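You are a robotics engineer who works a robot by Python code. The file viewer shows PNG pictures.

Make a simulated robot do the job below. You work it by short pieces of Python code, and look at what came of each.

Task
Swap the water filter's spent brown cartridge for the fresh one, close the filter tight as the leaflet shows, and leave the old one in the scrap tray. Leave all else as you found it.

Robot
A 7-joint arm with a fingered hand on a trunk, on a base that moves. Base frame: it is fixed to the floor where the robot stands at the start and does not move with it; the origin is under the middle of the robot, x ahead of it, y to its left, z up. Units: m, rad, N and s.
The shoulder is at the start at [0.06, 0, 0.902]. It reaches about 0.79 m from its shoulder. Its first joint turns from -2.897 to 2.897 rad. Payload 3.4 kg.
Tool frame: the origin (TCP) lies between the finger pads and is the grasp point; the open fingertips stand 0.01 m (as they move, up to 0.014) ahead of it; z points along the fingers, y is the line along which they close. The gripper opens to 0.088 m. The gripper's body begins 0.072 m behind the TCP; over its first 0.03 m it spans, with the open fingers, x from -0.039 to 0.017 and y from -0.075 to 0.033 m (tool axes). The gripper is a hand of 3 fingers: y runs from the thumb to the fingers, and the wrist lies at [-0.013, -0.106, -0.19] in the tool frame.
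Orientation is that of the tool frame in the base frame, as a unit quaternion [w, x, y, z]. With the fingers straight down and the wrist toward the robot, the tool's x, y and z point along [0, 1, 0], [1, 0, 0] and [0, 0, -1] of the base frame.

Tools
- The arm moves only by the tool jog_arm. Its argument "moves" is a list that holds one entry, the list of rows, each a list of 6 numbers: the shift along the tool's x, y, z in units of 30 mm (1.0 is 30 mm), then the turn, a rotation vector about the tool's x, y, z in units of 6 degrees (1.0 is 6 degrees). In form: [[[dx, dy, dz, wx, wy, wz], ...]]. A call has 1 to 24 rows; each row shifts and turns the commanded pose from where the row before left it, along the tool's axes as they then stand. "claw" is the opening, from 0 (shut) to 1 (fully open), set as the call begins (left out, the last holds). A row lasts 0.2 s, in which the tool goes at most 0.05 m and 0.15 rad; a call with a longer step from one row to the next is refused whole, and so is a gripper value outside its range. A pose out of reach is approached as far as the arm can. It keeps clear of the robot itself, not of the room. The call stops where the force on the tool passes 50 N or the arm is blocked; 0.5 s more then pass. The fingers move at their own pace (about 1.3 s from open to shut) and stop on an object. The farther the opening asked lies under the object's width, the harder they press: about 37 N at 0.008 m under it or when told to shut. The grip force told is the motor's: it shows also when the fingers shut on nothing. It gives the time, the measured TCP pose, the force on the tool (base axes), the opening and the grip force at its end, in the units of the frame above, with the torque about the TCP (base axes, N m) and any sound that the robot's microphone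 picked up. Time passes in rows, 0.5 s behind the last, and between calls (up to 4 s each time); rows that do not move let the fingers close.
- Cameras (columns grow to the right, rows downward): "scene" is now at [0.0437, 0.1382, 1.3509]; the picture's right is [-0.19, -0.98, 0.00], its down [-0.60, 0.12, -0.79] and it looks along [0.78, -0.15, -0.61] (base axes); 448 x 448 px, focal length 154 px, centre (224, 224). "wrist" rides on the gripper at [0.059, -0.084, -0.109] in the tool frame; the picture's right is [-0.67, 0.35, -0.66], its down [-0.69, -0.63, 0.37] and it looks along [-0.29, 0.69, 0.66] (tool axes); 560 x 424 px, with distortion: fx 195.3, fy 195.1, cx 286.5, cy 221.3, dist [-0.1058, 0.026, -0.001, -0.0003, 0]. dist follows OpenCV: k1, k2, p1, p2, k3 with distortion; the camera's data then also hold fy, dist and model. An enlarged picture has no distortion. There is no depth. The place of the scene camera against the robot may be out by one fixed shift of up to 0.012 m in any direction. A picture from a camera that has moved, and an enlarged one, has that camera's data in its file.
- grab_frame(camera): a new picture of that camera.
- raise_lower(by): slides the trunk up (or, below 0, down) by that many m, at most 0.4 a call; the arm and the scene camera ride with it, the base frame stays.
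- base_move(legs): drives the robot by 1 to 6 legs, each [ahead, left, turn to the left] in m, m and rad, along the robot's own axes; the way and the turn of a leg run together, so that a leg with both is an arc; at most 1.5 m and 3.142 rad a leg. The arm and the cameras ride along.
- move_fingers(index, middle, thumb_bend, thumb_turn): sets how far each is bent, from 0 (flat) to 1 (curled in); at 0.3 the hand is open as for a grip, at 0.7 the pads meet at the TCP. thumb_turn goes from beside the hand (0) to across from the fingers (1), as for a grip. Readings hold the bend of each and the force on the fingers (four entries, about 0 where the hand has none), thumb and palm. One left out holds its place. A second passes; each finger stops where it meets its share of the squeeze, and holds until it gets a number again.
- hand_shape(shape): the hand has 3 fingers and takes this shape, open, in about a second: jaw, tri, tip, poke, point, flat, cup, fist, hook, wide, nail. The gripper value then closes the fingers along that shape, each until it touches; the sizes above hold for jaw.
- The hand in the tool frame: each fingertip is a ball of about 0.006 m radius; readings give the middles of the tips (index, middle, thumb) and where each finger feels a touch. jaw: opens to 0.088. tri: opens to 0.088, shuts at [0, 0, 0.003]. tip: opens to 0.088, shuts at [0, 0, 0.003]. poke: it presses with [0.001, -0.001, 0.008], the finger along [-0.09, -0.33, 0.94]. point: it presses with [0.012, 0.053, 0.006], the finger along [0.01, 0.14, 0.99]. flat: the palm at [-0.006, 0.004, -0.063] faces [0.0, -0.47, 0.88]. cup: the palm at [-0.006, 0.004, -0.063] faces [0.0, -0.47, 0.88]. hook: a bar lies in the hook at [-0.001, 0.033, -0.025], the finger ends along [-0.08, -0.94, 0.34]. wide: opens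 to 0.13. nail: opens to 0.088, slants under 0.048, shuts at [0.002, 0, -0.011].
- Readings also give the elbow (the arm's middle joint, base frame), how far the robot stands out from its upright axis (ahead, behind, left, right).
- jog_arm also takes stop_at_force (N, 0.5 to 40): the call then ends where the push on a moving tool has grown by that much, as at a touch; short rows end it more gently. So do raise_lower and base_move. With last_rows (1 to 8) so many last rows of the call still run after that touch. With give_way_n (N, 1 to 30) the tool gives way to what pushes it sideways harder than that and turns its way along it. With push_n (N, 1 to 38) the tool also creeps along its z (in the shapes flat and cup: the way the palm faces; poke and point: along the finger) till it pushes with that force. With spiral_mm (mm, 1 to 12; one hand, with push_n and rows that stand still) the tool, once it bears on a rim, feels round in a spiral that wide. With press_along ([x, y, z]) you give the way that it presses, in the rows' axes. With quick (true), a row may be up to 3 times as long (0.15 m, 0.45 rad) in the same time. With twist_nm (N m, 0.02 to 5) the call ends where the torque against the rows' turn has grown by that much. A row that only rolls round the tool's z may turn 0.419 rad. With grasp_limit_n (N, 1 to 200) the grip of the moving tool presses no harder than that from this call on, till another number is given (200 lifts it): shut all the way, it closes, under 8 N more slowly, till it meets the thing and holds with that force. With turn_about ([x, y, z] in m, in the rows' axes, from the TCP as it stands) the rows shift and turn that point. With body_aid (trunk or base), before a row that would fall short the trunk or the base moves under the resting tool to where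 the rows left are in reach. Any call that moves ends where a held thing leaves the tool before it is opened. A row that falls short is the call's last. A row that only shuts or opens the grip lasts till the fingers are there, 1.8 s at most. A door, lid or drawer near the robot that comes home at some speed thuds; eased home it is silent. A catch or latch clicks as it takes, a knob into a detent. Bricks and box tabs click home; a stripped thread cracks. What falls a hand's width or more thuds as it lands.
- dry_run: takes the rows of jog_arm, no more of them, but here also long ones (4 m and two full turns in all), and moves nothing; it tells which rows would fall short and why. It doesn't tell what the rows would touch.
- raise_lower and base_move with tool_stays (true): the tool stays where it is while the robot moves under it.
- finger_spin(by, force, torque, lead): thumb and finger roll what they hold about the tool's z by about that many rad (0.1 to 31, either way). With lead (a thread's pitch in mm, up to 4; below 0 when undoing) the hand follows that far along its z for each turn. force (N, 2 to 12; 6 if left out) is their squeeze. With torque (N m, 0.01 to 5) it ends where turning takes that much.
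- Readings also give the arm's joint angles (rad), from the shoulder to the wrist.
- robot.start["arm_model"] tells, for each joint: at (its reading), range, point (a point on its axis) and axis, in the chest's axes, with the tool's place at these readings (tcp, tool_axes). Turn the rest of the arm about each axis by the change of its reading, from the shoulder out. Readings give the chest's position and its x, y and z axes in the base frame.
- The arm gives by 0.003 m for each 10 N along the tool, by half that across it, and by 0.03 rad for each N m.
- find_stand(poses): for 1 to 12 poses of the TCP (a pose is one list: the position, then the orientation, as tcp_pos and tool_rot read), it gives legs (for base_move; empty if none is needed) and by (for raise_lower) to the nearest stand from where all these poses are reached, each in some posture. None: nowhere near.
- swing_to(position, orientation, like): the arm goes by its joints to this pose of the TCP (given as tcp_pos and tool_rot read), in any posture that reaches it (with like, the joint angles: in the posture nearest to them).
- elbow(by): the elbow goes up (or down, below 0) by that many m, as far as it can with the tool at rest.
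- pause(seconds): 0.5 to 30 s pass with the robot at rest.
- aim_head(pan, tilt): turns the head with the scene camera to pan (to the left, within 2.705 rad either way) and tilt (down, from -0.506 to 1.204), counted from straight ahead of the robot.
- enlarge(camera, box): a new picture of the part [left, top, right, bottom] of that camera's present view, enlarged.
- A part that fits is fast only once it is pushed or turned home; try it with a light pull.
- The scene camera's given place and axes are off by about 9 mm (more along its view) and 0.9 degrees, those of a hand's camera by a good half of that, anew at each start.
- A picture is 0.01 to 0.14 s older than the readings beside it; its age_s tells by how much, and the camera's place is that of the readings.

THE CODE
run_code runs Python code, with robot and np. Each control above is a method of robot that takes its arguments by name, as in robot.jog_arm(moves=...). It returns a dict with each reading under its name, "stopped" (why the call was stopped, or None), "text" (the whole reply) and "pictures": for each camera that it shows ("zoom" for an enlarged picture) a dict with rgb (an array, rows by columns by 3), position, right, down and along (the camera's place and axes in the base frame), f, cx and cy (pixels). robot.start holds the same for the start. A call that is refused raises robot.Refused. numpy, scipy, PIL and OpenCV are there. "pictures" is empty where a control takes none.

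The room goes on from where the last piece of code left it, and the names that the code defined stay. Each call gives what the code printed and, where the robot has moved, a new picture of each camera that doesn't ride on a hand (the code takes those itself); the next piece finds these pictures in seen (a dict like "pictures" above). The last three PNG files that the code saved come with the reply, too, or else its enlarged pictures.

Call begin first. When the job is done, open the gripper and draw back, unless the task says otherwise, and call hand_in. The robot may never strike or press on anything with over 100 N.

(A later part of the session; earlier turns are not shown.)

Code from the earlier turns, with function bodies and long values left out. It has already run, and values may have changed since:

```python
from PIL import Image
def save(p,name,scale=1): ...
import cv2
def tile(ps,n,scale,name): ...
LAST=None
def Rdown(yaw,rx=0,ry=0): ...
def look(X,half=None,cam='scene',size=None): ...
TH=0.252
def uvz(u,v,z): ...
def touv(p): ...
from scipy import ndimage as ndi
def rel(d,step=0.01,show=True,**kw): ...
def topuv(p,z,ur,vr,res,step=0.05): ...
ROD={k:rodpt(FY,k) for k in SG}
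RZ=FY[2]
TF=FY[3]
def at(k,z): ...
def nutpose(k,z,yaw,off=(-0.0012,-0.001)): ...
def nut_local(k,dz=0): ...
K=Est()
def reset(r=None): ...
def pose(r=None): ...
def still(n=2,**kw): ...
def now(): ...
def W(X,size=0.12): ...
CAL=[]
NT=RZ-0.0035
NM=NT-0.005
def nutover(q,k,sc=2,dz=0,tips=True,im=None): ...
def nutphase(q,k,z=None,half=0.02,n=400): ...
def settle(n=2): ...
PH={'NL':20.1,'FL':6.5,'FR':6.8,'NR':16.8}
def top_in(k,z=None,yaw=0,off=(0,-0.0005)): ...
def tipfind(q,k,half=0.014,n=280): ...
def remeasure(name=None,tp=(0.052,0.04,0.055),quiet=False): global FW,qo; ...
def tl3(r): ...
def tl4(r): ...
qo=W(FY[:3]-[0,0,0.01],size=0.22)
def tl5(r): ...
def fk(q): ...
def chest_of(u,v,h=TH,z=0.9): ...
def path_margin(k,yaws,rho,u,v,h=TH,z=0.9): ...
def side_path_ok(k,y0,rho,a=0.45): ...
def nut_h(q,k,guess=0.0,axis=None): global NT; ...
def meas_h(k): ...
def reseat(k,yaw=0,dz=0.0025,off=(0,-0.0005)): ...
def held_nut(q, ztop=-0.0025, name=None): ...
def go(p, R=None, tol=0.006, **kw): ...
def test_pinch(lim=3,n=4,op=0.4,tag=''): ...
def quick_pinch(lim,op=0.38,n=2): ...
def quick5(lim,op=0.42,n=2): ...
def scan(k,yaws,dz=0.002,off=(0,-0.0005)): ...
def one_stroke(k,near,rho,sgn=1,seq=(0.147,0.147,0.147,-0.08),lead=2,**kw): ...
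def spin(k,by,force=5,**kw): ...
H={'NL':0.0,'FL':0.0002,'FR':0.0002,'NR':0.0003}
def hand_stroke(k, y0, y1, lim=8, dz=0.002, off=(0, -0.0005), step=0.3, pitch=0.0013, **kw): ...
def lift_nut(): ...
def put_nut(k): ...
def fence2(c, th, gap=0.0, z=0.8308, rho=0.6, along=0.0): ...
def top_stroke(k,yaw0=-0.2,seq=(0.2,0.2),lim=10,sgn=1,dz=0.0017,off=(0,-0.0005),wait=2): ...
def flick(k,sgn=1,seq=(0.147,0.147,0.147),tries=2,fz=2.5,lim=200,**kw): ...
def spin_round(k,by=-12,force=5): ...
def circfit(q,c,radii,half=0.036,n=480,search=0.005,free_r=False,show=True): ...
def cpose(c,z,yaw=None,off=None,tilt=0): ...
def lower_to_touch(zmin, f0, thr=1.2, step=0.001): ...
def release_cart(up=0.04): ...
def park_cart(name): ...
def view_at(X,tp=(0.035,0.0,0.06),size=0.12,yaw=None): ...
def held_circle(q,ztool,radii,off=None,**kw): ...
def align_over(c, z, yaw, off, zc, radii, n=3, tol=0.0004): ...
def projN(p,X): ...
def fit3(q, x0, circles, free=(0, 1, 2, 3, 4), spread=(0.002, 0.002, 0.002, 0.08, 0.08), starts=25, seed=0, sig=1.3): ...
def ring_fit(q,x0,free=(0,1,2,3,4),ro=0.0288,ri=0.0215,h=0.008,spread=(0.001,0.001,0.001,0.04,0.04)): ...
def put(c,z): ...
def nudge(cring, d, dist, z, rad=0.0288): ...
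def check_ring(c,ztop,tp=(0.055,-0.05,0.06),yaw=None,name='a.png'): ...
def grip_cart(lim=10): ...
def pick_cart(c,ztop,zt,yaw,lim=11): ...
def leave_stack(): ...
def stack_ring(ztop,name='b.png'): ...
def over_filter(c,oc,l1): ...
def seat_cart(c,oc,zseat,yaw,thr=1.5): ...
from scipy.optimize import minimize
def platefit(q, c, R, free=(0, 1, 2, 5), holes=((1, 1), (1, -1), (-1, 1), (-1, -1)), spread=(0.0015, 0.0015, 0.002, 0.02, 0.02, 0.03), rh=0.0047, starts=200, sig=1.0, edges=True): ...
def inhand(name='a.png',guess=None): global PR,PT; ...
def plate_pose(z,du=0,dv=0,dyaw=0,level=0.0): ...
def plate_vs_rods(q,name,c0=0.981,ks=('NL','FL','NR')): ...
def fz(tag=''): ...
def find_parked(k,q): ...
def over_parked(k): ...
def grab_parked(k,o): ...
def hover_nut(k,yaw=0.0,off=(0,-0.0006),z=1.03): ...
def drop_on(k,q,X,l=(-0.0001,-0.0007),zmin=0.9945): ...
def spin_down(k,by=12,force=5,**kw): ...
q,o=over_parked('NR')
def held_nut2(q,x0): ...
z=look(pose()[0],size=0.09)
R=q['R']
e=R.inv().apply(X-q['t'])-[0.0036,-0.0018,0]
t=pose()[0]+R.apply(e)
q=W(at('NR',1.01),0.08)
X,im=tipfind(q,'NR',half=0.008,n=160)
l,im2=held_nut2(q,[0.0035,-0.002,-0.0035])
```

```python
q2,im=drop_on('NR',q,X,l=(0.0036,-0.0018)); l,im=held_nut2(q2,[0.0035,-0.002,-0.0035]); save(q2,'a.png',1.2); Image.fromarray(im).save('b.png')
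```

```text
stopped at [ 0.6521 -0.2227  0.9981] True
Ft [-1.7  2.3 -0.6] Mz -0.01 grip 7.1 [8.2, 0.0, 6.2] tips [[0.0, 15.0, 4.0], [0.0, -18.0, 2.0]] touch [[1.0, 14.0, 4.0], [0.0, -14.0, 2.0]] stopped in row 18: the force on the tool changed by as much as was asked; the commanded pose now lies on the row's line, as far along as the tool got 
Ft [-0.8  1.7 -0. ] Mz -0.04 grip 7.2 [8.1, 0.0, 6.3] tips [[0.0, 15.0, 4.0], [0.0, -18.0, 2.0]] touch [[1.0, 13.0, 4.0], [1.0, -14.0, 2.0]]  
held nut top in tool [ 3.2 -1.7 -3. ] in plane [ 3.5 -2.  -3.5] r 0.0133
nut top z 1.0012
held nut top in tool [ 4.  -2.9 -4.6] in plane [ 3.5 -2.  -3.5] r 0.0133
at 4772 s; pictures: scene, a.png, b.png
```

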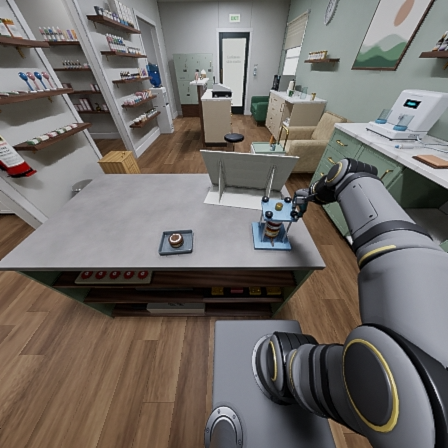

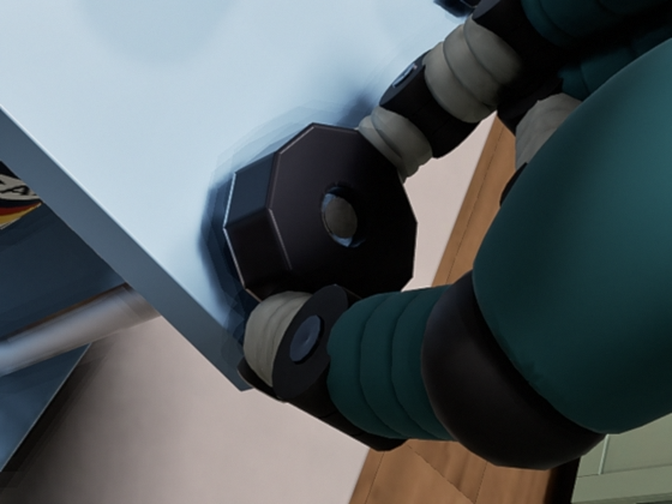

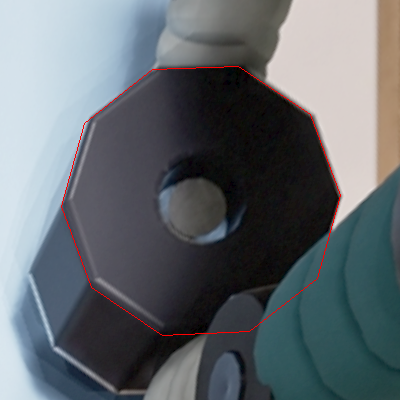

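```python
H['NR']=0.005; still(4,claw=0.5); K.fixedgrip=True; now(); reset(LAST)
reseat('NR',dz=0.002); settle(1); l,X,q,im=nut_local('NR'); print((l*1000).round(1)); Image.fromarray(nutover(q,'NR',1.0,dz=H['NR'])).save('c.png')
if np.hypot(l[0],l[1]+0.0005)<0.002: r=spin_down('NR',6.3)
```

```text
[-0.1 -0.1 -0.8]
NR rolled 6.336 strokes 11 dt 25 dz -0.0007 wall 78 yaw 0.00 None 
['mean force: [0.59, 0.17, 0.05]', 'fingers rolled: 6.336', 'strokes: 11']
height 0.0028 phase 11.2
at 4809 s; pictures: scene, c.png, a.png, b.png
```

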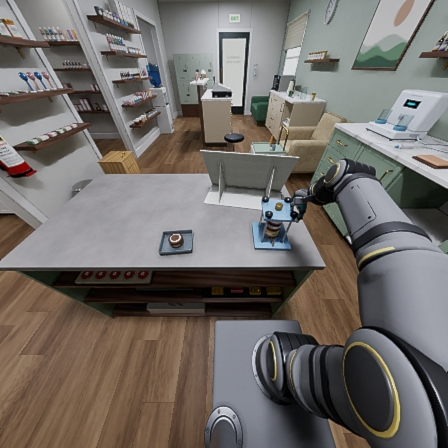

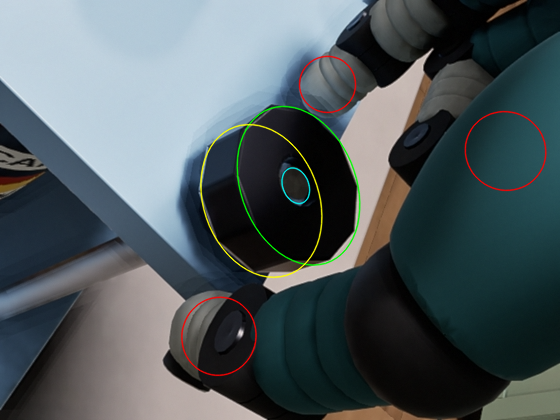

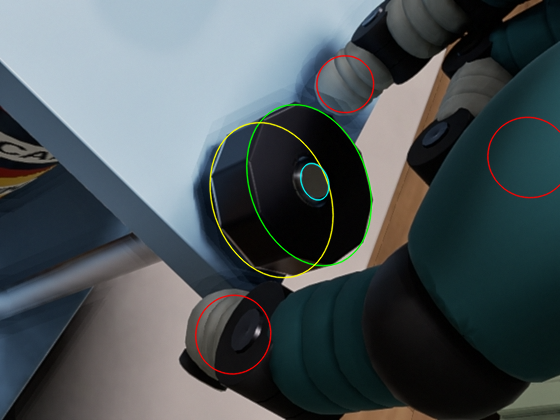

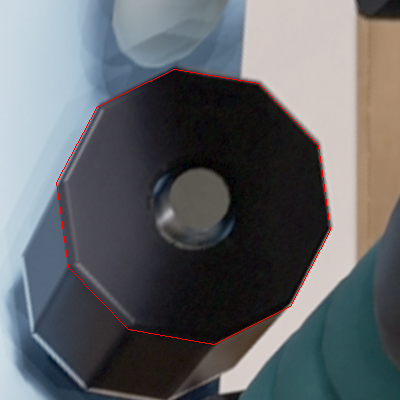

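```python
H['NR']=0.0023
r=spin_down('NR',7.8)
rel([0,0,0.05],show=False); remeasure()
def all_h(name='c.png'):
    ims=[]
    for k in ['NL','FL','FR','NR']:
        X,_=tipfind(qo,k,half=0.008,n=160); h=nut_h(qo,k,0.0,X); PH[k]=(h[2][0]-np.degrees(TF-TH))%36; print(k,'h %.4f phase %.1f'%(h[0],PH[k])); ims.append({'rgb':h[2][3]})
    tile(ims,4,0.8,name)
all_h(); save(qo,'b.png',1.6)
```

```text
NR rolled 7.819 strokes 13 dt 29 dz -0.0021 wall 110 yaw -0.01 None 
['mean force: [1.43, 0.7, 0.07]', 'fingers rolled: 7.819', 'strokes: 13']
rod off [-0.4  0.3]
height 0.0003 phase 18.7
resid mm 0.22 shift [0.0005 0.0001] -0.001 filter [ 0.6948 -0.1805  0.9991] 0.19805435692433224
from start [ 0.0169 -0.0057] -2.8
NL h 0.0005 phase 33.8
FL h 0.0005 phase 7.7
FR h 0.0001 phase 3.1
NR h 0.0001 phase 19.2
at 4846 s; pictures: scene, a.png, c.png, b.png
```

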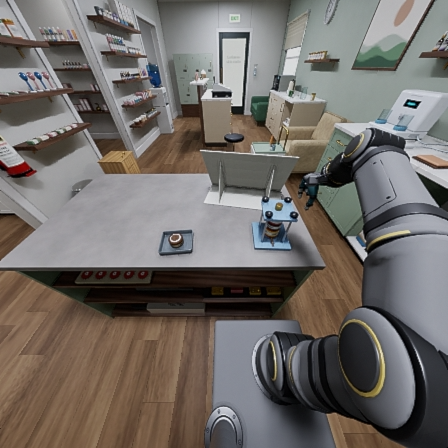

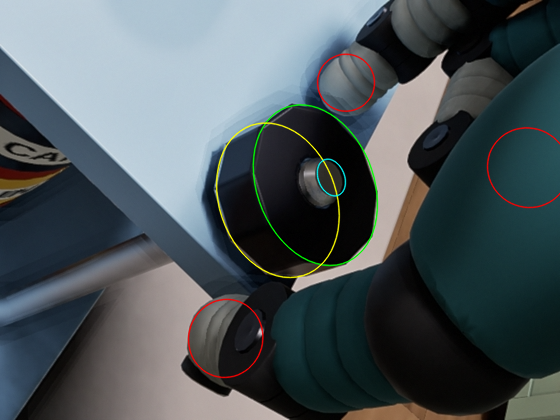

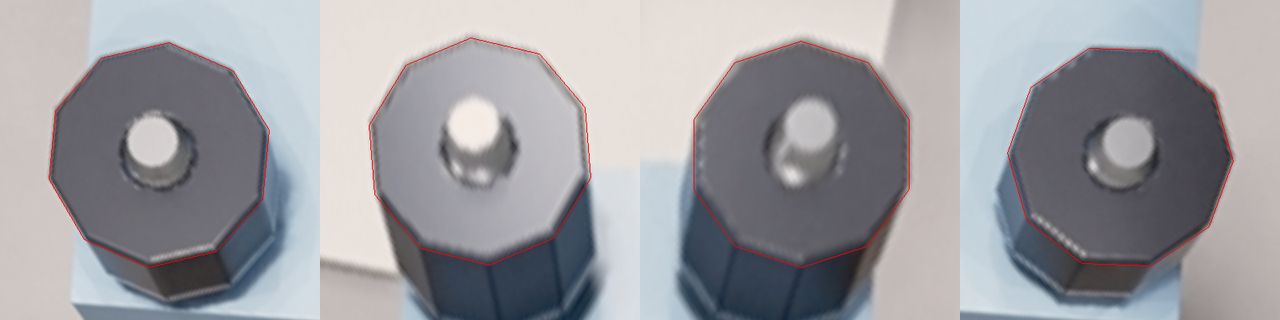

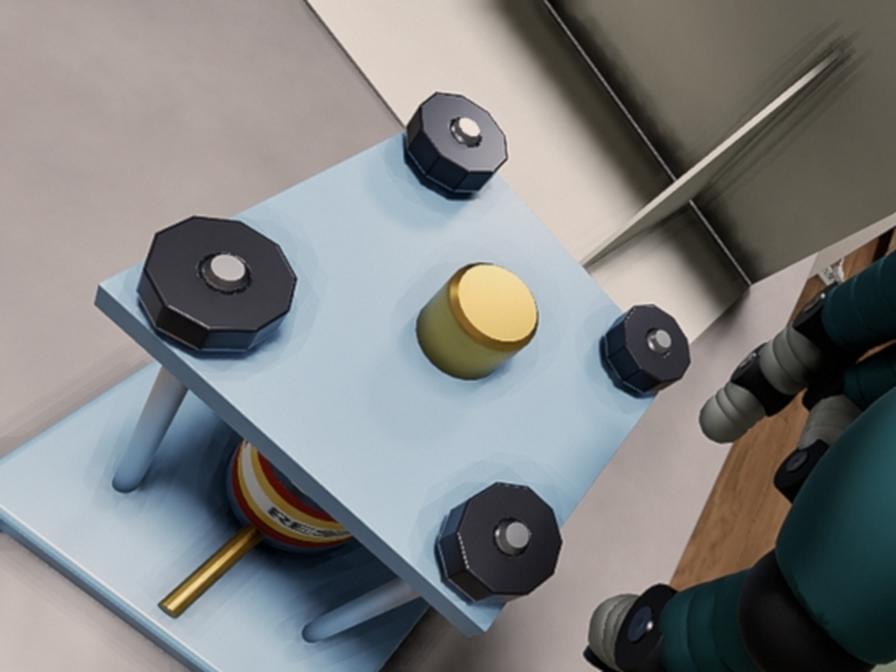

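```python
def snug(k,by,force=5,**kw):
    t=pose()[0]
    if np.linalg.norm((t-ROD[k])[:2])>0.005:
        if t[2]<1.02: rel([0,0,1.03-t[2]],show=False)
        top_in(k,z=NM+H[k]+0.002)
    ph0=PH[k]; r=spin_down(k,by,force=force,**kw)
    exp=np.degrees(r['fingers rolled']); d=(ph0-PH[k])%36; print('==',k,'rolled deg %.0f'%exp,'turned (mod 36) %.1f'%d); return r
for k in H: H[k]=0.0003
snug('FR',2.0,torque=0.06); snug('NL',2.0,torque=0.06)
```

```text
rod in tool [ 0.3 -0.4 -5.6] z 0.9935 vs model [0.1 0.7]
FR rolled 1.972 strokes 5 dt 13 dz -0.0006 wall 56 yaw 0.00 None 
['mean force: [-0.13, -0.24, -0.12]', 'fingers rolled: 1.972', 'strokes: 5']
rod off [-0.   0.2]
height -0.0004 phase 2.5
== FR rolled deg 113 turned (mod 36) 0.6
  rod in tool [-0.4 -1.6 -6.5] z 0.9926 vs model [-0.7 -0.3]
  rod in tool [ 0.6 -1.1 -6.2] z 0.9929 vs model [-0.9  0.5]
  rod in tool [-0.7 -0.2 -6.4] z 0.9928 vs model [-0.3 -0.4]
  rod in tool [ 0.4 -1.4 -6.4] z 0.9928 vs model [-1.2  0.2]
NL rolled 1.99 strokes 6 dt 15 dz -0.0002 wall 61 yaw -0.00 None 
['mean force: [0.03, -0.11, -0.1]', 'fingers rolled: 1.99', 'strokes: 6']
rod off [-1.4 -0.1]
height -0.0001 phase 16.3
== NL rolled deg 114 turned (mod 36) 17.5
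at 4894 s; pictures: scene, a.png, b.png
```

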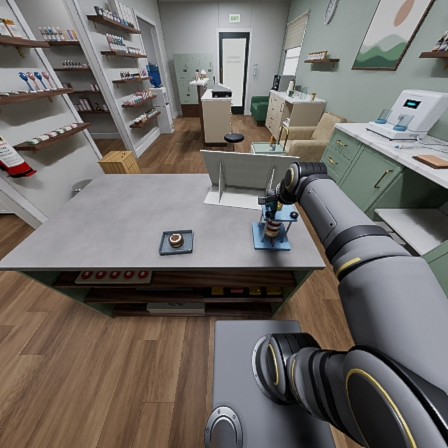

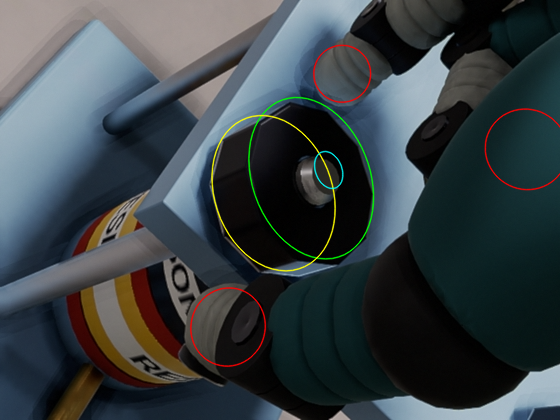

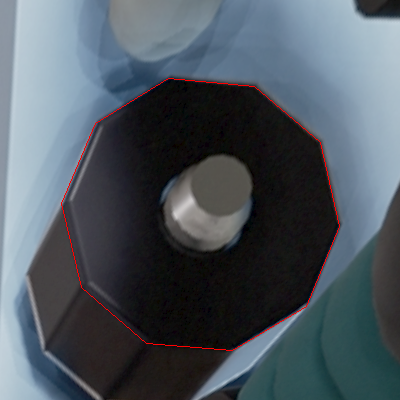

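```python
snug('FL',2.0,torque=0.06); snug('NR',2.0,torque=0.06)
```

```text
rod in tool [-0.3 -0.6 -6. ] z 0.9931 vs model [-0.  -0.3]
FL rolled 1.955 strokes 4 dt 12 dz -0.0006 wall 52 yaw 0.00 None 
['mean force: [0.92, 0.04, 0.21]', 'fingers rolled: 1.955', 'strokes: 4']
rod off [0.4 0.7]
height -0.0003 phase 28.7
== FL rolled deg 112 turned (mod 36) 15.0
  rod in tool [-0.8 -2.  -6.7] z 0.9925 vs model [-1. -1.]
  rod in tool [ 0.4 -1.3 -6.1] z 0.9930 vs model [-1.2 -0.3]
  rod in tool [ 0.  -0.8 -6.3] z 0.9929 vs model [-1.2 -0.5]
NR rolled 1.99 strokes 5 dt 13 dz 0.0007 wall 49 yaw -0.00 None 
['mean force: [0.27, -0.09, -0.05]', 'fingers rolled: 1.99', 'strokes: 5']
rod off [-0.1 -0.5]
height -0.0002 phase 27.2
== NR rolled deg 114 turned (mod 36) 28.0
at 4941 s; pictures: scene, a.png, b.png
```

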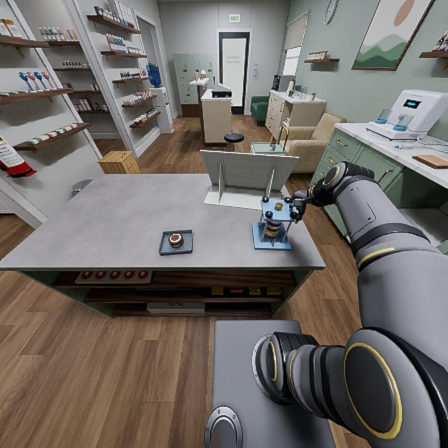

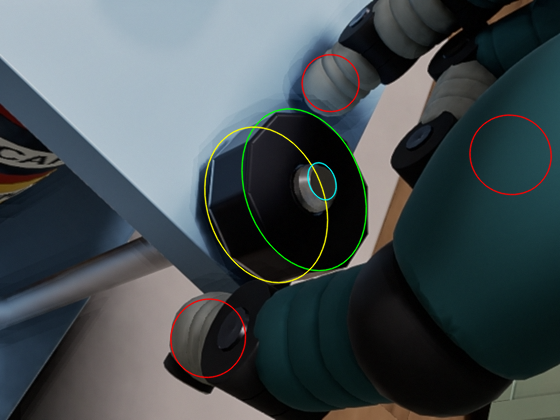

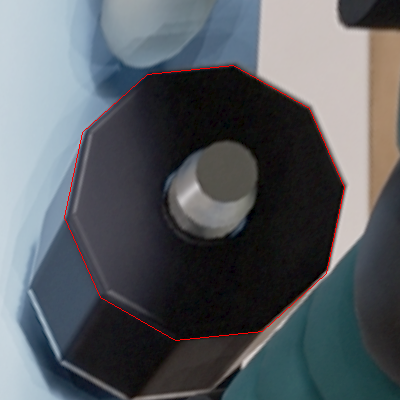

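```python
for k in ['NR','FL','FR','NL']: snug(k,1.25,torque=0.06)
```

```text
NR rolled 0.611 strokes 1 dt 6 dz 0.0001 wall 23 yaw -0.00 the twist at the wrist rose to the torque asked for 
['mean force: [-0.39, -0.38, 0.04]', 'fingers rolled: 0.611', 'strokes: 1', 'stopped: the twist at the wrist rose to the torque asked for']
rod off [0.  0.5]
height -0.0002 phase 19.8
== NR rolled deg 35 turned (mod 36) 7.4
  rod in tool [ 1.8 -0.5 -6.4] z 0.9928 vs model [-0.2  1.3]
  rod in tool [-0.3  0.1 -6.6] z 0.9926 vs model [0.5 0.7]
  rod in tool [ 0.8 -1.5 -6.8] z 0.9923 vs model [-0.8  1.3]
  rod in tool [-0.  -0.6 -6.8] z 0.9924 vs model [-0.6  0.9]
FL rolled 0.593 strokes 1 dt 6 dz 0.0000 wall 21 yaw -0.00 the twist at the wrist rose to the torque asked for 
['mean force: [-0.08, -0.07, 0.27]', 'fingers rolled: 0.593', 'strokes: 1', 'stopped: the twist at the wrist rose to the torque asked for']
rod off [-0.6  0.4]
height -0.0002 phase 25.2
== FL rolled deg 34 turned (mod 36) 3.5
  rod in tool [ 0.8  1.  -6.9] z 0.9923 vs model [0.8 0.5]
  rod in tool [ 0.4 -0.9 -7. ] z 0.9921 vs model [-0.1  0.5]
FR rolled 1.204 strokes 3 dt 10 dz 0.0000 wall 29 yaw -0.00 the twist at the wrist rose to the torque asked for 
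['mean force: [0.88, 0.19, 0.08]', 'fingers rolled: 1.204', 'strokes: 3', 'stopped: the twist at the wrist rose to the torque asked for']
rod off [-0.1 -0.5]
height -0.0006 phase 27.7
== FR rolled deg 69 turned (mod 36) 10.9
  rod in tool [ 1.5 -1.  -6.6] z 0.9926 vs model [-0.5  1.3]
  rod in tool [-0.3 -0.2 -6.4] z 0.9927 vs model [-0.3  0.6]
NL rolled 0.977 strokes 2 dt 8 dz 0.0000 wall 24 yaw 0.00 the twist at the wrist rose to the torque asked for 
['mean force: [0.46, 0.67, 0.23]', 'fingers rolled: 0.977', 'strokes: 2', 'stopped: the twist at the wrist rose to the torque asked for']
rod off [ 0.8 -0.7]
height -0.0001 phase 21.4
== NL rolled deg 56 turned (mod 36) 30.8
at 5006 s; pictures: scene, a.png, b.png
```

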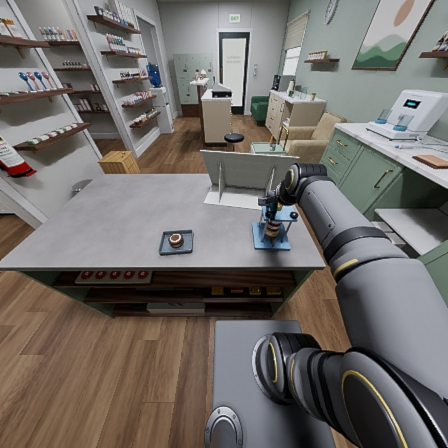

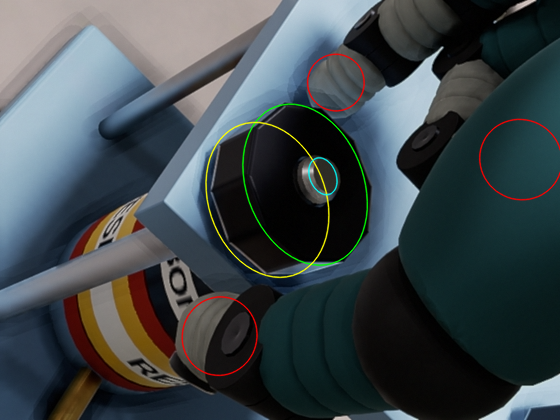

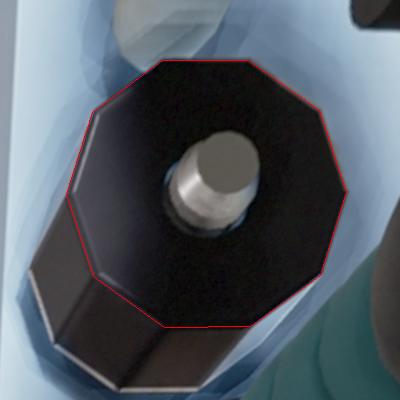

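```python
TT={k:0.0 for k in ['NL','FL','FR','NR']}
for k in ['NL','FR','NR','FL']:
    H[k]=-0.0003; snug(k,1.25,force=9,torque=0.14)
```

```text
NL rolled 1.1 strokes 3 dt 21 dz -0.0003 wall 51 yaw 0.01 the twist at the wrist rose to the torque asked for 
['fingers rolled: 1.1', 'strokes: 3', 'stopped: the twist at the wrist rose to the torque asked for']
rod off [-0.1  0. ]
height -0.0006 phase 21.9
== NL rolled deg 63 turned (mod 36) 35.5
  rod in tool [-0.4 -0.7 -6.6] z 0.9925 vs model [-0.1 -0.2]
FR rolled 0.855 strokes 2 dt 19 dz -0.0004 wall 50 yaw 0.00 the twist at the wrist rose to the torque asked for 
['fingers rolled: 0.855', 'strokes: 2', 'stopped: the twist at the wrist rose to the torque asked for']
rod off [-0.3 -0.4]
height -0.0007 phase 13.5
== FR rolled deg 49 turned (mod 36) 14.2
  rod in tool [-0.2 -0.6 -6.4] z 0.9927 vs model [-0.2  0.3]
NR rolled 1.239 strokes 3 dt 10 dz -0.0001 wall 30 yaw 0.00 None 
['mean force: [0.99, 0.21, 0.08]', 'fingers rolled: 1.239', 'strokes: 3']
rod off [ 0.5 -0. ]
height -0.0007 phase 0.4
== NR rolled deg 71 turned (mod 36) 19.4
  rod in tool [-0.3 -0.8 -7.1] z 0.9920 vs model [-0.4  0.3]
FL rolled 1.274 strokes 4 dt 11 dz 0.0001 wall 39 yaw 0.00 None 
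['mean force: [0.14, -0.06, -0.07]', 'fingers rolled: 1.274', 'strokes: 4']
rod off [-0.1  0.3]
height -0.0005 phase 0.6
== FL rolled deg 73 turned (mod 36) 24.5
at 5097 s; pictures: scene, a.png, b.png
```

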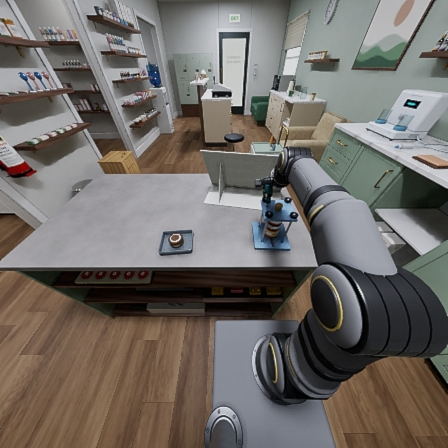

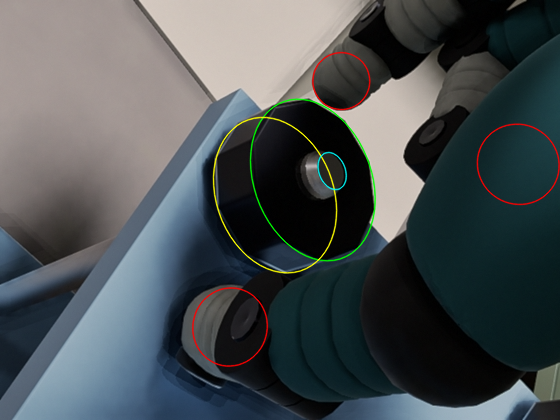

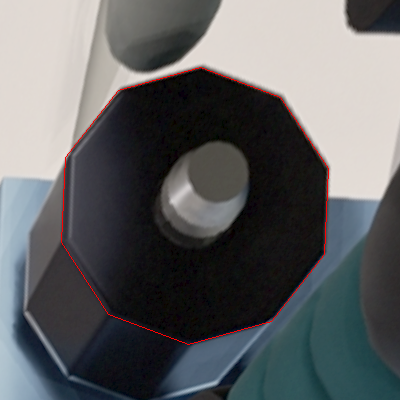

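```python
for k in ['FL','NR']:
    H[k]=-0.0004; snug(k,1.25,force=9,torque=0.14)
```

```text
FL rolled 0.873 strokes 2 dt 18 dz -0.0005 wall 44 yaw -0.02 the twist at the wrist rose to the torque asked for 
['fingers rolled: 0.873', 'strokes: 2', 'stopped: the twist at the wrist rose to the torque asked for']
rod off [-0.4  1. ]
height -0.0005 phase 30.2
== FL rolled deg 50 turned (mod 36) 6.4
  rod in tool [ 1.3 -0.4 -6.7] z 0.9924 vs model [0.1 0.9]
  rod in tool [-0.4 -0.3 -6.3] z 0.9928 vs model [ 0.2 -0. ]
NR rolled 0.82 strokes 2 dt 18 dz -0.0011 wall 44 yaw 0.02 the twist at the wrist rose to the torque asked for 
['fingers rolled: 0.82', 'strokes: 2', 'stopped: the twist at the wrist rose to the torque asked for']
rod off [ 0.4 -0.4]
height -0.0008 phase 4.8
== NR rolled deg 47 turned (mod 36) 31.7
at 5146 s; pictures: scene, a.png, b.png
```

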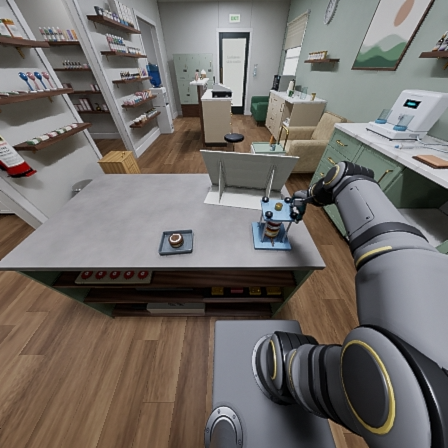

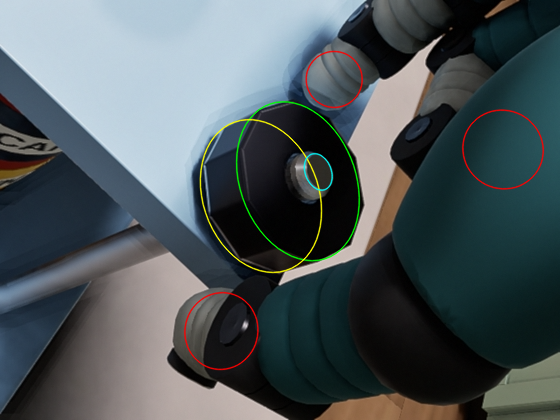

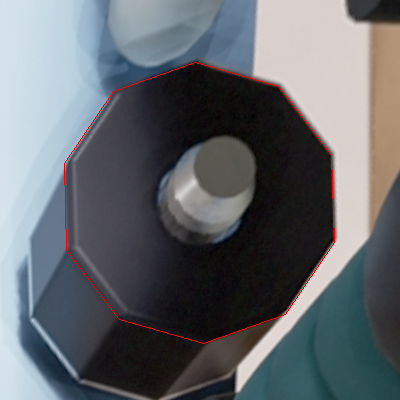

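```python
H['NR']=-0.0005; reseat('NR',dz=0.002); snug('NR',1.25,force=12,torque=0.24); tl5(LAST)
```

```text
NR rolled 0.838 strokes 2 dt 20 dz -0.0016 wall 54 yaw -0.03 the twist at the wrist rose to the torque asked for 
['fingers rolled: 0.838', 'strokes: 2', 'stopped: the twist at the wrist rose to the torque asked for']
rod off [0.3 0.5]
height -0.0007 phase 20.8
== NR rolled deg 48 turned (mod 36) 20.0
yaw 0.00 Ft [ 0.1 -0.3  0.2] Mz -0.01 g 0.1 [0.0, 0.0, 0.1] tips [[-1, 28, 3], [-8, -2, -40], [0, -29, 2]] touch []
at 5172 s; pictures: scene, a.png, b.png
```

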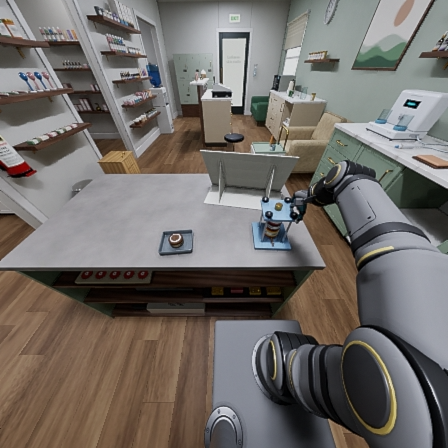

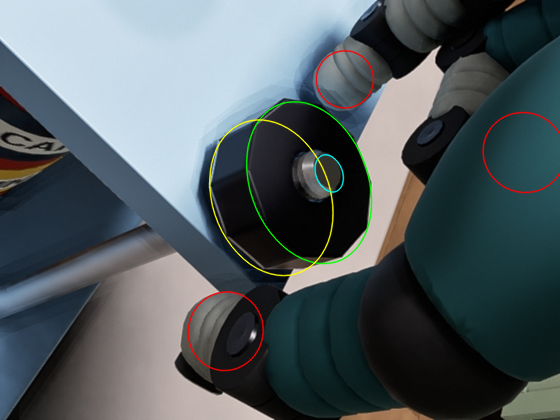

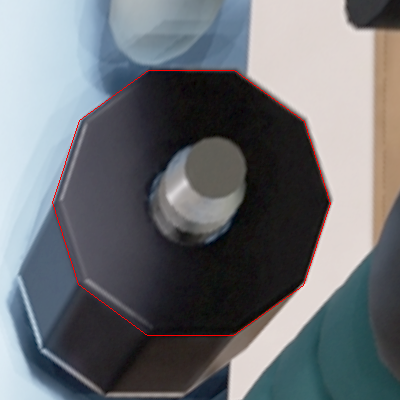

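```python
for k in ['FL','FR','NL']:
    H[k]=-0.0005; snug(k,1.25,force=12,torque=0.24)
rel([0,0,0.05],show=False); remeasure(); all_h()
```

```text
rod in tool [-0.2 -0.7 -6.9] z 0.9922 vs model [ 0.2 -0.3]
FL rolled 0.873 strokes 2 dt 19 dz -0.0001 wall 50 yaw -0.02 the twist at the wrist rose to the torque asked for 
['fingers rolled: 0.873', 'strokes: 2', 'stopped: the twist at the wrist rose to the torque asked for']
rod off [ 0.1 -0.1]
height -0.0006 phase 26.0
== FL rolled deg 50 turned (mod 36) 4.2
  rod in tool [ 1.2 -1.1 -6.6] z 0.9925 vs model [-0.5  1.1]
  rod in tool [ 0.3  0.  -6.8] z 0.9923 vs model [0.1 0.9]
  rod in tool [-0.1 -0.5 -7. ] z 0.9921 vs model [-0.2  0.7]
FR rolled 0.925 strokes 2 dt 44 dz 0.0013 wall 132 yaw 0.72 the twist at the wrist rose to the torque asked for 
['fingers rolled: 0.925', 'strokes: 2', 'stopped: the twist at the wrist rose to the torque asked for']
rod off [ 0.9 -0.5]
height -0.0011 phase 20.4
== FR rolled deg 53 turned (mod 36) 29.1
  rod in tool [-0.8 -1.1 -6.9] z 0.9922 vs model [-0.2 -0.7]
  rod in tool [-0.4 -0.4 -6.9] z 0.9923 vs model [ 0.  -0.8]
NL rolled 0.768 strokes 2 dt 32 dz -0.0007 wall 77 yaw 0.37 the twist at the wrist rose to the torque asked for 
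['fingers rolled: 0.768', 'strokes: 2', 'stopped: the twist at the wrist rose to the torque asked for']
rod off [-0.  -0.1]
height -0.0005 phase 22.0
== NL rolled deg 44 turned (mod 36) 35.9
resid mm 0.06 shift [ 0.0007 -0.0001] 0.0 filter [ 0.6949 -0.1805  0.9991] 0.19811694526728257
from start [ 0.0171 -0.0057] -2.8
NL h -0.0008 phase 21.1
FL h -0.0006 phase 25.6
FR h -0.0013 phase 22.0
NR h -0.0010 phase 21.3
at 5302 s; pictures: scene, a.png, b.png, c.png
```

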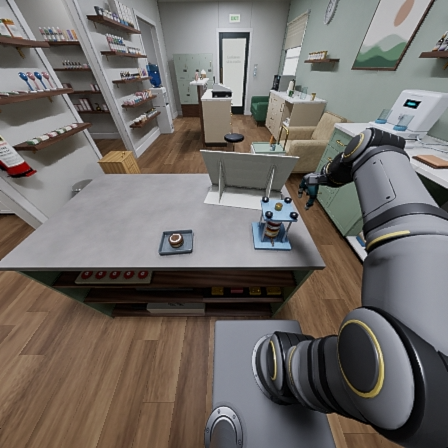

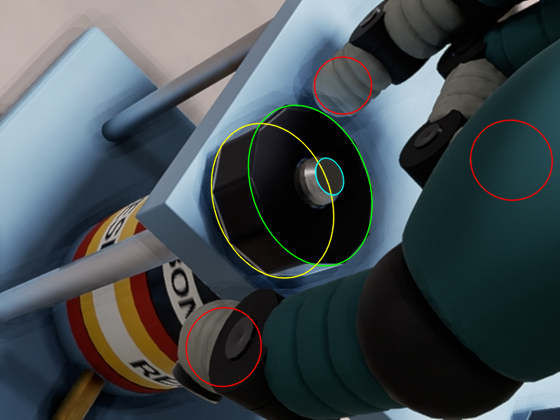

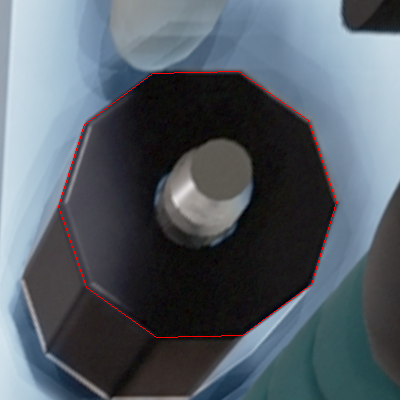

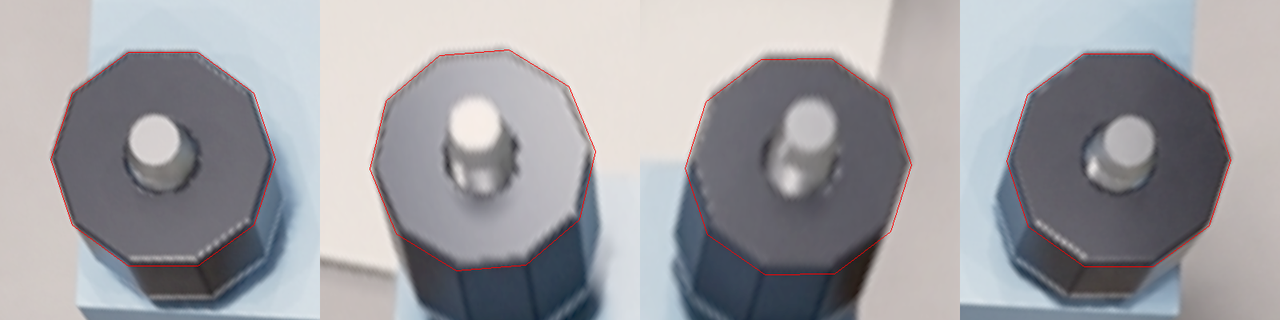

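```python
L=[]
def scan(name,v,d=0):
    if isinstance(v,dict) and 'rgb' in v and 'state' in v:
        s=v['state']; L.append((s.get('time_s'),name,touv(np.array(s['tcp_pos'])).round(3).tolist(),'t' in v))
    elif d<2 and isinstance(v,dict) and len(v)<60:
        for k_,w in v.items(): scan(name+'[%r]'%(k_,),w,d+1)
    elif d<2 and isinstance(v,(list,tuple)) and len(v)<60:
        for i_,w in enumerate(v): scan(name+'[%d]'%i_,w,d+1)
for n_,v_ in list(globals().items()):
    if not n_.startswith('__') and n_!='L': scan(n_,v_)
for l_ in sorted([x for x in L if x[0] is not None and 'raw' not in x[1]])[:70]: print(l_)
```

```text
(115.3, 'CV[0]', [0.831, 0.538, 0.95], False)
(115.3, 'VIEWS[0]', [0.831, 0.538, 0.95], False)
(117.1, 'VIEWS[1]', [0.78, 0.456, 0.91], False)
(119.6, 'VIEWS[2]', [0.863, 0.587, 0.92], False)
(123.5, 'CV[1]', [0.842, 0.518, 0.92], False)
(123.5, 'VIEWS[3]', [0.842, 0.518, 0.92], False)
(132.3, 'FV[0]', [0.81, 0.441, 0.89], False)
(134.2, 'FV[1]', [0.81, 0.441, 0.89], False)
(136.1, 'FV[2]', [0.81, 0.441, 0.89], False)
(139.2, 'CV[2]', [0.846, 0.491, 0.897], False)
(140.9, 'CV[3]', [0.855, 0.497, 0.92], False)
(143.6, 'CV[4]', [0.822, 0.488, 0.893], False)
(146.1, 'CV[5]', [0.866, 0.46, 0.895], False)
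(149.0, 'CV[6]', [0.838, 0.524, 0.923], False)
(152.0, 'CV[7]', [0.88, 0.479, 0.905], False)
(156.4, 'CV[8]', [0.815, 0.522, 0.906], False)
(159.4, 'CV[9]', [0.747, 0.509, 0.956], False)
(161.9, 'CV[10]', [0.906, 0.435, 0.906], False)
(163.4, 'CV[11]', [0.893, 0.44, 0.947], False)
(191.8, 'qF', [0.637, 0.088, 0.843], False)
(198.5, 'FT[0]', [0.632, -0.221, 1.042], False)
(200.2, 'FT[1]', [0.696, -0.265, 1.045], False)
(202.4, 'FT[2]', [0.671, -0.244, 1.044], False)
(205.9, 'FT[3]', [0.613, -0.2, 1.045], False)
(209.4, 'FT[4]', [0.588, -0.22, 1.041], False)
(211.3, 'FT[5]', [0.583, -0.17, 1.04], False)
(254.1, 'qc', [0.636, -0.126, 0.992], False)
(257.0, 'qd', [0.636, -0.128, 0.991], False)
(472.2, 'pics[0]', [0.622, -0.205, 0.992], False)
(473.4, 'pics[1]', [0.623, -0.206, 0.992], False)
(474.6, 'pics[2]', [0.623, -0.207, 0.992], False)
(475.4, 'pics[3]', [0.623, -0.206, 0.992], False)
(476.1, 'pics[4]', [0.623, -0.207, 0.992], False)
(476.8, 'pics[5]', [0.623, -0.206, 0.992], False)
(477.5, 'pics[6]', [0.623, -0.206, 0.992], False)
(478.2, 'pics[7]', [0.622, -0.207, 0.991], False)
(479.4, 'pics[8]', [0.622, -0.207, 0.991], False)
(480.2, 'pics[9]', [0.622, -0.207, 0.992], False)
(480.9, 'pics[10]', [0.622, -0.207, 0.992], False)
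(483.7, 'pics[11]', [0.624, -0.206, 0.992], False)
(602.5, "CAL[0]['FL']", [0.617, -0.113, 1.022], True)
(602.5, "CAL[0]['FR']", [0.617, -0.113, 1.022], True)
(602.5, "CAL[0]['NL']", [0.617, -0.113, 1.022], True)
(602.5, "CAL[0]['NR']", [0.617, -0.113, 1.022], True)
(606.2, "CAL[1]['FL']", [0.616, -0.116, 1.022], True)
(606.2, "CAL[1]['FR']", [0.616, -0.116, 1.022], True)
(606.2, "CAL[1]['NL']", [0.616, -0.116, 1.022], True)
(606.2, "CAL[1]['NR']", [0.616, -0.116, 1.022], True)
(611.6, "CAL[2]['FL']", [0.614, -0.115, 1.022], True)
(611.6, "CAL[2]['FR']", [0.614, -0.115, 1.022], True)
(611.6, "CAL[2]['NL']", [0.614, -0.115, 1.022], True)
(611.6, "CAL[2]['NR']", [0.614, -0.115, 1.022], True)
(615.2, "CAL[3]['FL']", [0.702, -0.11, 1.021], True)
(615.2, "CAL[3]['FR']", [0.702, -0.11, 1.021], True)
(618.5, "CAL[4]['FL']", [0.707, -0.194, 1.021], True)
(618.5, "CAL[4]['FR']", [0.707, -0.194, 1.021], True)
(622.9, "CAL[5]['FL']", [0.708, -0.194, 1.023], True)
(622.9, "CAL[5]['FR']", [0.708, -0.194, 1.023], True)
(622.9, "CAL[5]['NL']", [0.708, -0.194, 1.023], True)
(622.9, "CAL[5]['NR']", [0.708, -0.194, 1.023], True)
(628.1, "CAL[6]['FL']", [0.622, -0.201, 1.023], True)
(628.1, "CAL[6]['FR']", [0.622, -0.201, 1.023], True)
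(628.1, "CAL[6]['NL']", [0.622, -0.201, 1.023], True)
(628.1, "CAL[6]['NR']", [0.622, -0.201, 1.023], True)
(631.5, "CAL[7]['FL']", [0.624, -0.199, 1.022], True)
(631.5, "CAL[7]['FR']", [0.624, -0.199, 1.022], True)
(631.5, "CAL[7]['NL']", [0.624, -0.199, 1.022], True)
(631.5, "CAL[7]['NR']", [0.624, -0.199, 1.022], True)
(634.0, "CAL[8]['FL']", [0.622, -0.204, 1.052], True)
(634.0, "CAL[8]['FR']", [0.622, -0.204, 1.052], True)
at 5302 s; pictures: none, as the robot has not moved
```

```python
def h_in(q):
    P=np.array(q['position']); Hh,Ww=q['rgb'].shape[:2]
    d=np.array(q['along'])+np.array(q['right'])*(Ww/2-q['cx'])/q['f']+np.array(q['down'])*(Hh/2-q['cy'])/q['f']
    c=P+d*(0.997-P[2])/d[2]; c[2]=RZ; ROD['_']=c
    try:
        X,im=tipfind(q,'_',half=0.008,n=160); ROD['_']=X; h=nut_h(q,'_',0.0,X)
    finally: del ROD['_']
    return h[0],h[2][0]%36,touv(X),touv(X-q['t']),h[2][3]
ims=[]
for i in (0,2,4,6,8):
    for k in CAL[i]:
        try:
            o=h_in(CAL[i][k]); print(i,k,'h %.4f ph %.1f'%o[:2],o[2][:2],o[3])
            if i in (6,8): ims.append({'rgb':o[4]})
        except Exception as e: print(i,k,'err',e)
tile(ims[:8],4,0.7,'a.png')
```

```text
0 NL h -0.0006 ph 10.7 [ 0.617  -0.1165] [ 0.0001 -0.003  -0.0226]
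0 FL h -0.0002 ph 10.3 [ 0.7022 -0.1108] [ 0.0853  0.0026 -0.0226]
0 FR h 0.0003 ph 29.5 [ 0.7017 -0.194 ] [ 0.0848 -0.0805 -0.0226]
0 NR h -0.0000 ph 19.2 [ 0.6226 -0.2015] [ 0.0057 -0.0881 -0.0226]
2 NL h 0.0004 ph 11.1 [ 0.6162 -0.1145] [ 0.0005  0.0002 -0.0238]
2 FL h -0.0004 ph 10.6 [ 0.7003 -0.1093] [ 0.0846  0.0054 -0.0238]
2 FR h 0.0000 ph 9.9 [ 0.7063 -0.1935] [ 0.0906 -0.0788 -0.0238]
2 NR h -0.0004 ph 6.5 [ 0.6145 -0.1916] [-0.0012 -0.0769 -0.0238]
4 FL h -0.0004 ph 11.1 [ 0.6994 -0.1103] [-0.0077  0.0832 -0.0227]
4 FR h -0.0007 ph 9.5 [ 0.7056 -0.1949] [-0.0014 -0.0013 -0.0227]
6 NL h -0.0005 ph 10.8 [ 0.6163 -0.1161] [-0.006   0.0846 -0.0236]
6 FL h -0.0005 ph 11.0 [ 0.7004 -0.1103] [ 0.0781  0.0903 -0.0236]
6 FR h -0.0007 ph 9.1 [ 0.7065 -0.1946] [ 0.0842  0.0061 -0.0236]
6 NR h -0.0005 ph 20.0 [ 0.6223 -0.2004] [-0.      0.0002 -0.0236]
8 NL h -0.0006 ph 11.0 [ 0.6147 -0.1163] [-0.0072  0.0881 -0.0522]
8 FL h -0.0004 ph 10.8 [ 0.6982 -0.1105] [ 0.0763  0.0939 -0.0522]
8 FR h -0.0004 ph 10.1 [ 0.7046 -0.1942] [ 0.0827  0.0102 -0.0522]
8 NR h -0.0005 ph 19.9 [ 0.6208 -0.2   ] [-0.0011  0.0044 -0.0522]
at 5302 s; pictures: a.png
```

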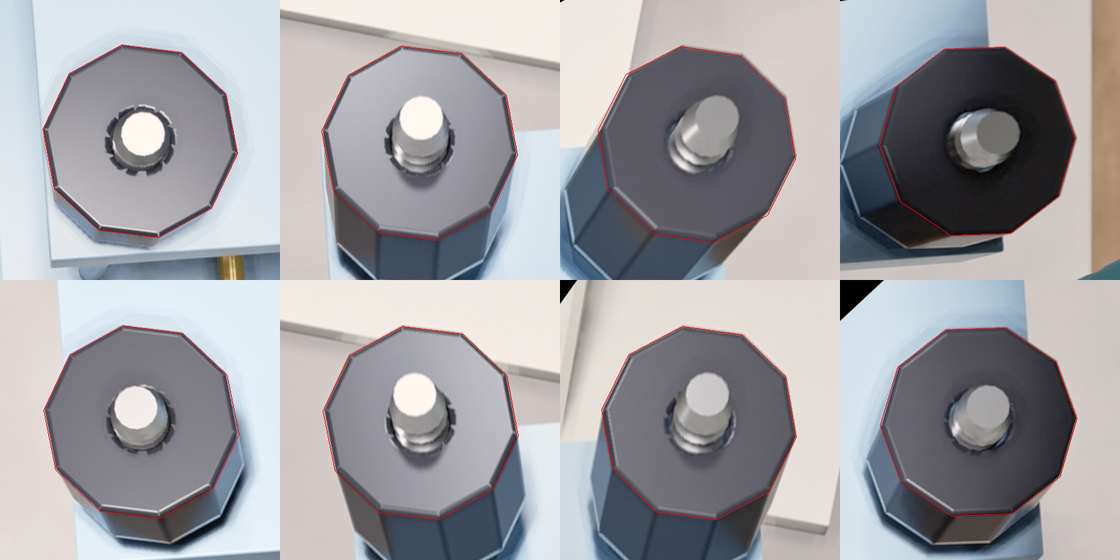

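```python
print(CAL[6]['NL']['f'],np.degrees((Rdown(TH).inv()*CAL[6]['NL']['R']).as_rotvec()),np.degrees((Rdown(TH).inv()*CAL[8]['NL']['R']).as_rotvec()))
def survey(name='a.png',zs=(1.023,)):
    ims=[]; out={k:[] for k in ['NL','FL','FR','NR']}
    for z in zs:
        t=pose()[0]
        if t[2]<1.02: rel([0,0,1.03-t[2]],show=False)
        p,R=nutpose('NR',z,np.radians(-7),off=(0,0)); go(p,R); now()
        for k in out:
            q=W(at(k,0.997),0.045); o=h_in(q); ph=(o[1]-np.degrees(TF-TH))%36; out[k].append((round(o[0]*1000,2),round(ph,1))); ims.append({'rgb':o[4]})
    tile(ims,4,0.7,name); print({k:np.array(v).tolist() for k,v in out.items()}); return out
S0=survey(zs=(1.052,1.023))
```

```text
833.7 [-0.1126  0.0873 34.2407] [ 0.0432  0.0558 -0.0153]
{'NL': [[-0.55, 21.3], [-0.36, 21.1]], 'FL': [[-1.37, 24.9], [0.05, 26.4]], 'FR': [[1.5, 20.3], [1.5, 20.5]], 'NR': [[2.58, 21.2], [-0.7, 20.7]]}
at 5305 s; pictures: scene, a.png
```

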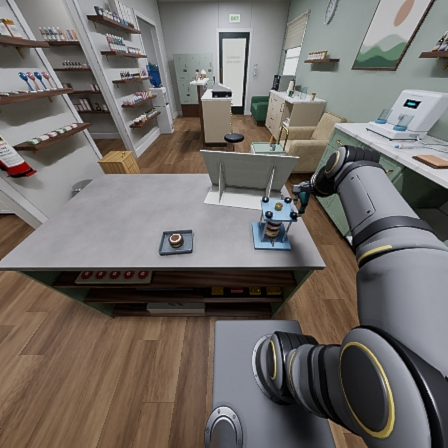

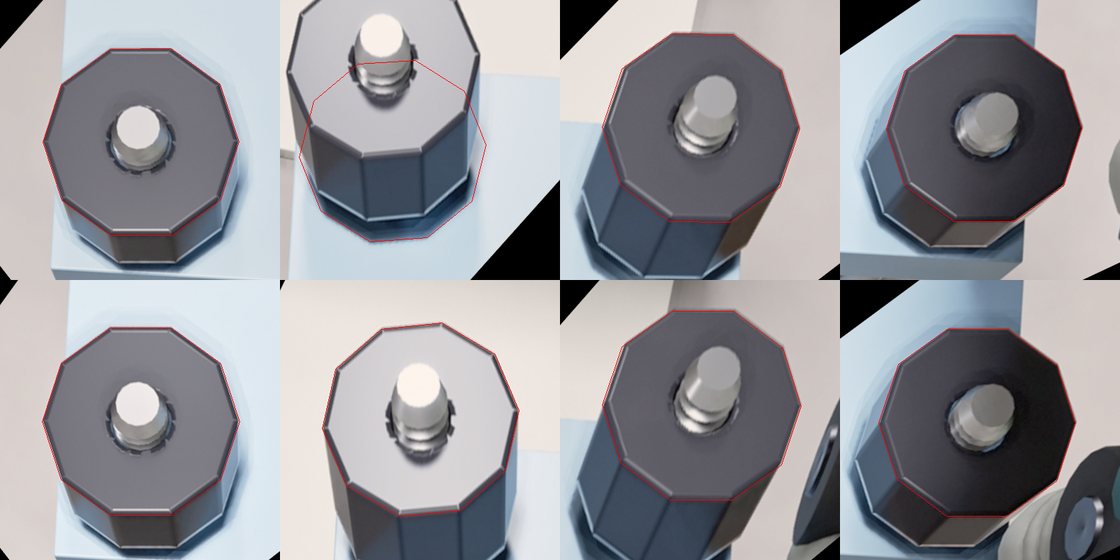

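```python
def tipfine(q,X0,search=0.0018):
    half=0.007;n=280;s_=2*half/n; cu=touv(X0); im=topuv(q,RZ,(cu[0]-half,cu[0]+half),(cu[1]-half,cu[1]+half),s_,step=None)[:n,:n]
    g=ndi.gaussian_filter(np.log(im.astype(float).mean(-1)+15),2.0); gy,gx=np.gradient(g); ts=np.linspace(0,2*np.pi,90,endpoint=False); cs,sn=np.cos(ts),np.sin(ts)
    def sc(x):
        px=n/2+x[0]+cs*x[2]; py=n/2+x[1]+sn*x[2]; ax=ndi.map_coordinates(gx,[py,px],order=1); ay=ndi.map_coordinates(gy,[py,px],order=1)
        return -np.sqrt(np.clip(np.abs(ax*cs+ay*sn)-1.5*np.abs(-ax*sn+ay*cs),0,0.05)).mean()+1e-4*(x[2]-0.00305/s_)**2
    G=np.arange(-search/s_,search/s_+1,3); c=sorted((sc([a,b,0.00305/s_]),a,b) for a in G for b in G)[:3]
    x=min((minimize(sc,[a,b,0.00305/s_],method='Nelder-Mead',options={'initial_simplex':np.array([a,b,0.00305/s_])+np.vstack([np.zeros(3),np.eye(3)])}) for _,a,b in c),key=lambda r:r.fun).x
    return X0*[1,1,0]+[0,0,RZ]+uvz(-x[1]*s_,-x[0]*s_,0)
def hfit(q,X0):
    X=tipfine(q,X0); ROD['_']=X
    try: h=nut_h(q,'_',-0.0006,X)
    finally: del ROD['_']
    im=h[2][3]; P=np.array(q['position']); z=NT-0.0006; Y=P+(X-P)*(z-P[2])/(X[2]-P[2]); d=touv(Y-X)
    cv2.circle(im,(int(round(200-d[1]/0.0001)),int(round(200-d[0]/0.0001))),31,(0,255,0),1)
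    return h[0],h[2][0]%36,h[1],im
ims=[]
for i in (6,8):
    for k in CAL[i]:
        o=h_in(CAL[i][k]); o=hfit(CAL[i][k],uvz(o[2][0],o[2][1],RZ)); print(i,k,'h %.2f ph %.1f res %.2f'%(o[0]*1000,o[1],o[2]*1000)); ims.append({'rgb':o[3]})
tile(ims,4,0.7,'b.png')
def survey(name='a.png',views=(('NR',1.023,-0.1),('NR',1.052,-0.1))):
    ims=[]; out={k:[] for k in ['NL','FL','FR','NR']}
    for kk,z,yw in views:
        t=pose()[0]
        if t[2]<1.02: rel([0,0,1.03-t[2]],show=False)
        p,R=nutpose(kk,z,yw,off=(0,0)); go(p,R); now()
        for k in out:
            q=W(at(k,0.997),0.05); o=hfit(q,ROD[k]); ph=(o[1]-np.degrees(TF-TH))%36; out[k].append((round(o[0]*1000,2),round(ph,1))); ims.append({'rgb':o[3]})
    tile(ims,4,0.7,name); print({k:np.array(v).tolist() for k,v in out.items()}); return out
S0=survey()
```

```text
6 NL h -1.01 ph 10.8 res 0.08
6 FL h -0.45 ph 11.1 res 0.01
6 FR h -0.81 ph 9.2 res 0.01
6 NR h -0.33 ph 19.8 res 0.04
8 NL h -0.49 ph 11.1 res 0.07
8 FL h -0.42 ph 11.0 res 0.00
8 FR h -0.42 ph 9.9 res 0.03
8 NR h -0.62 ph 20.0 res 0.02
{'NL': [[-0.64, 21.4], [-0.51, 21.1]], 'FL': [[-0.3, 25.9], [-0.37, 26.2]], 'FR': [[-0.86, 20.1], [-0.77, 20.2]], 'NR': [[-0.6, 20.8], [-0.68, 21.1]]}
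at 5308 s; pictures: scene, b.png, a.png
```

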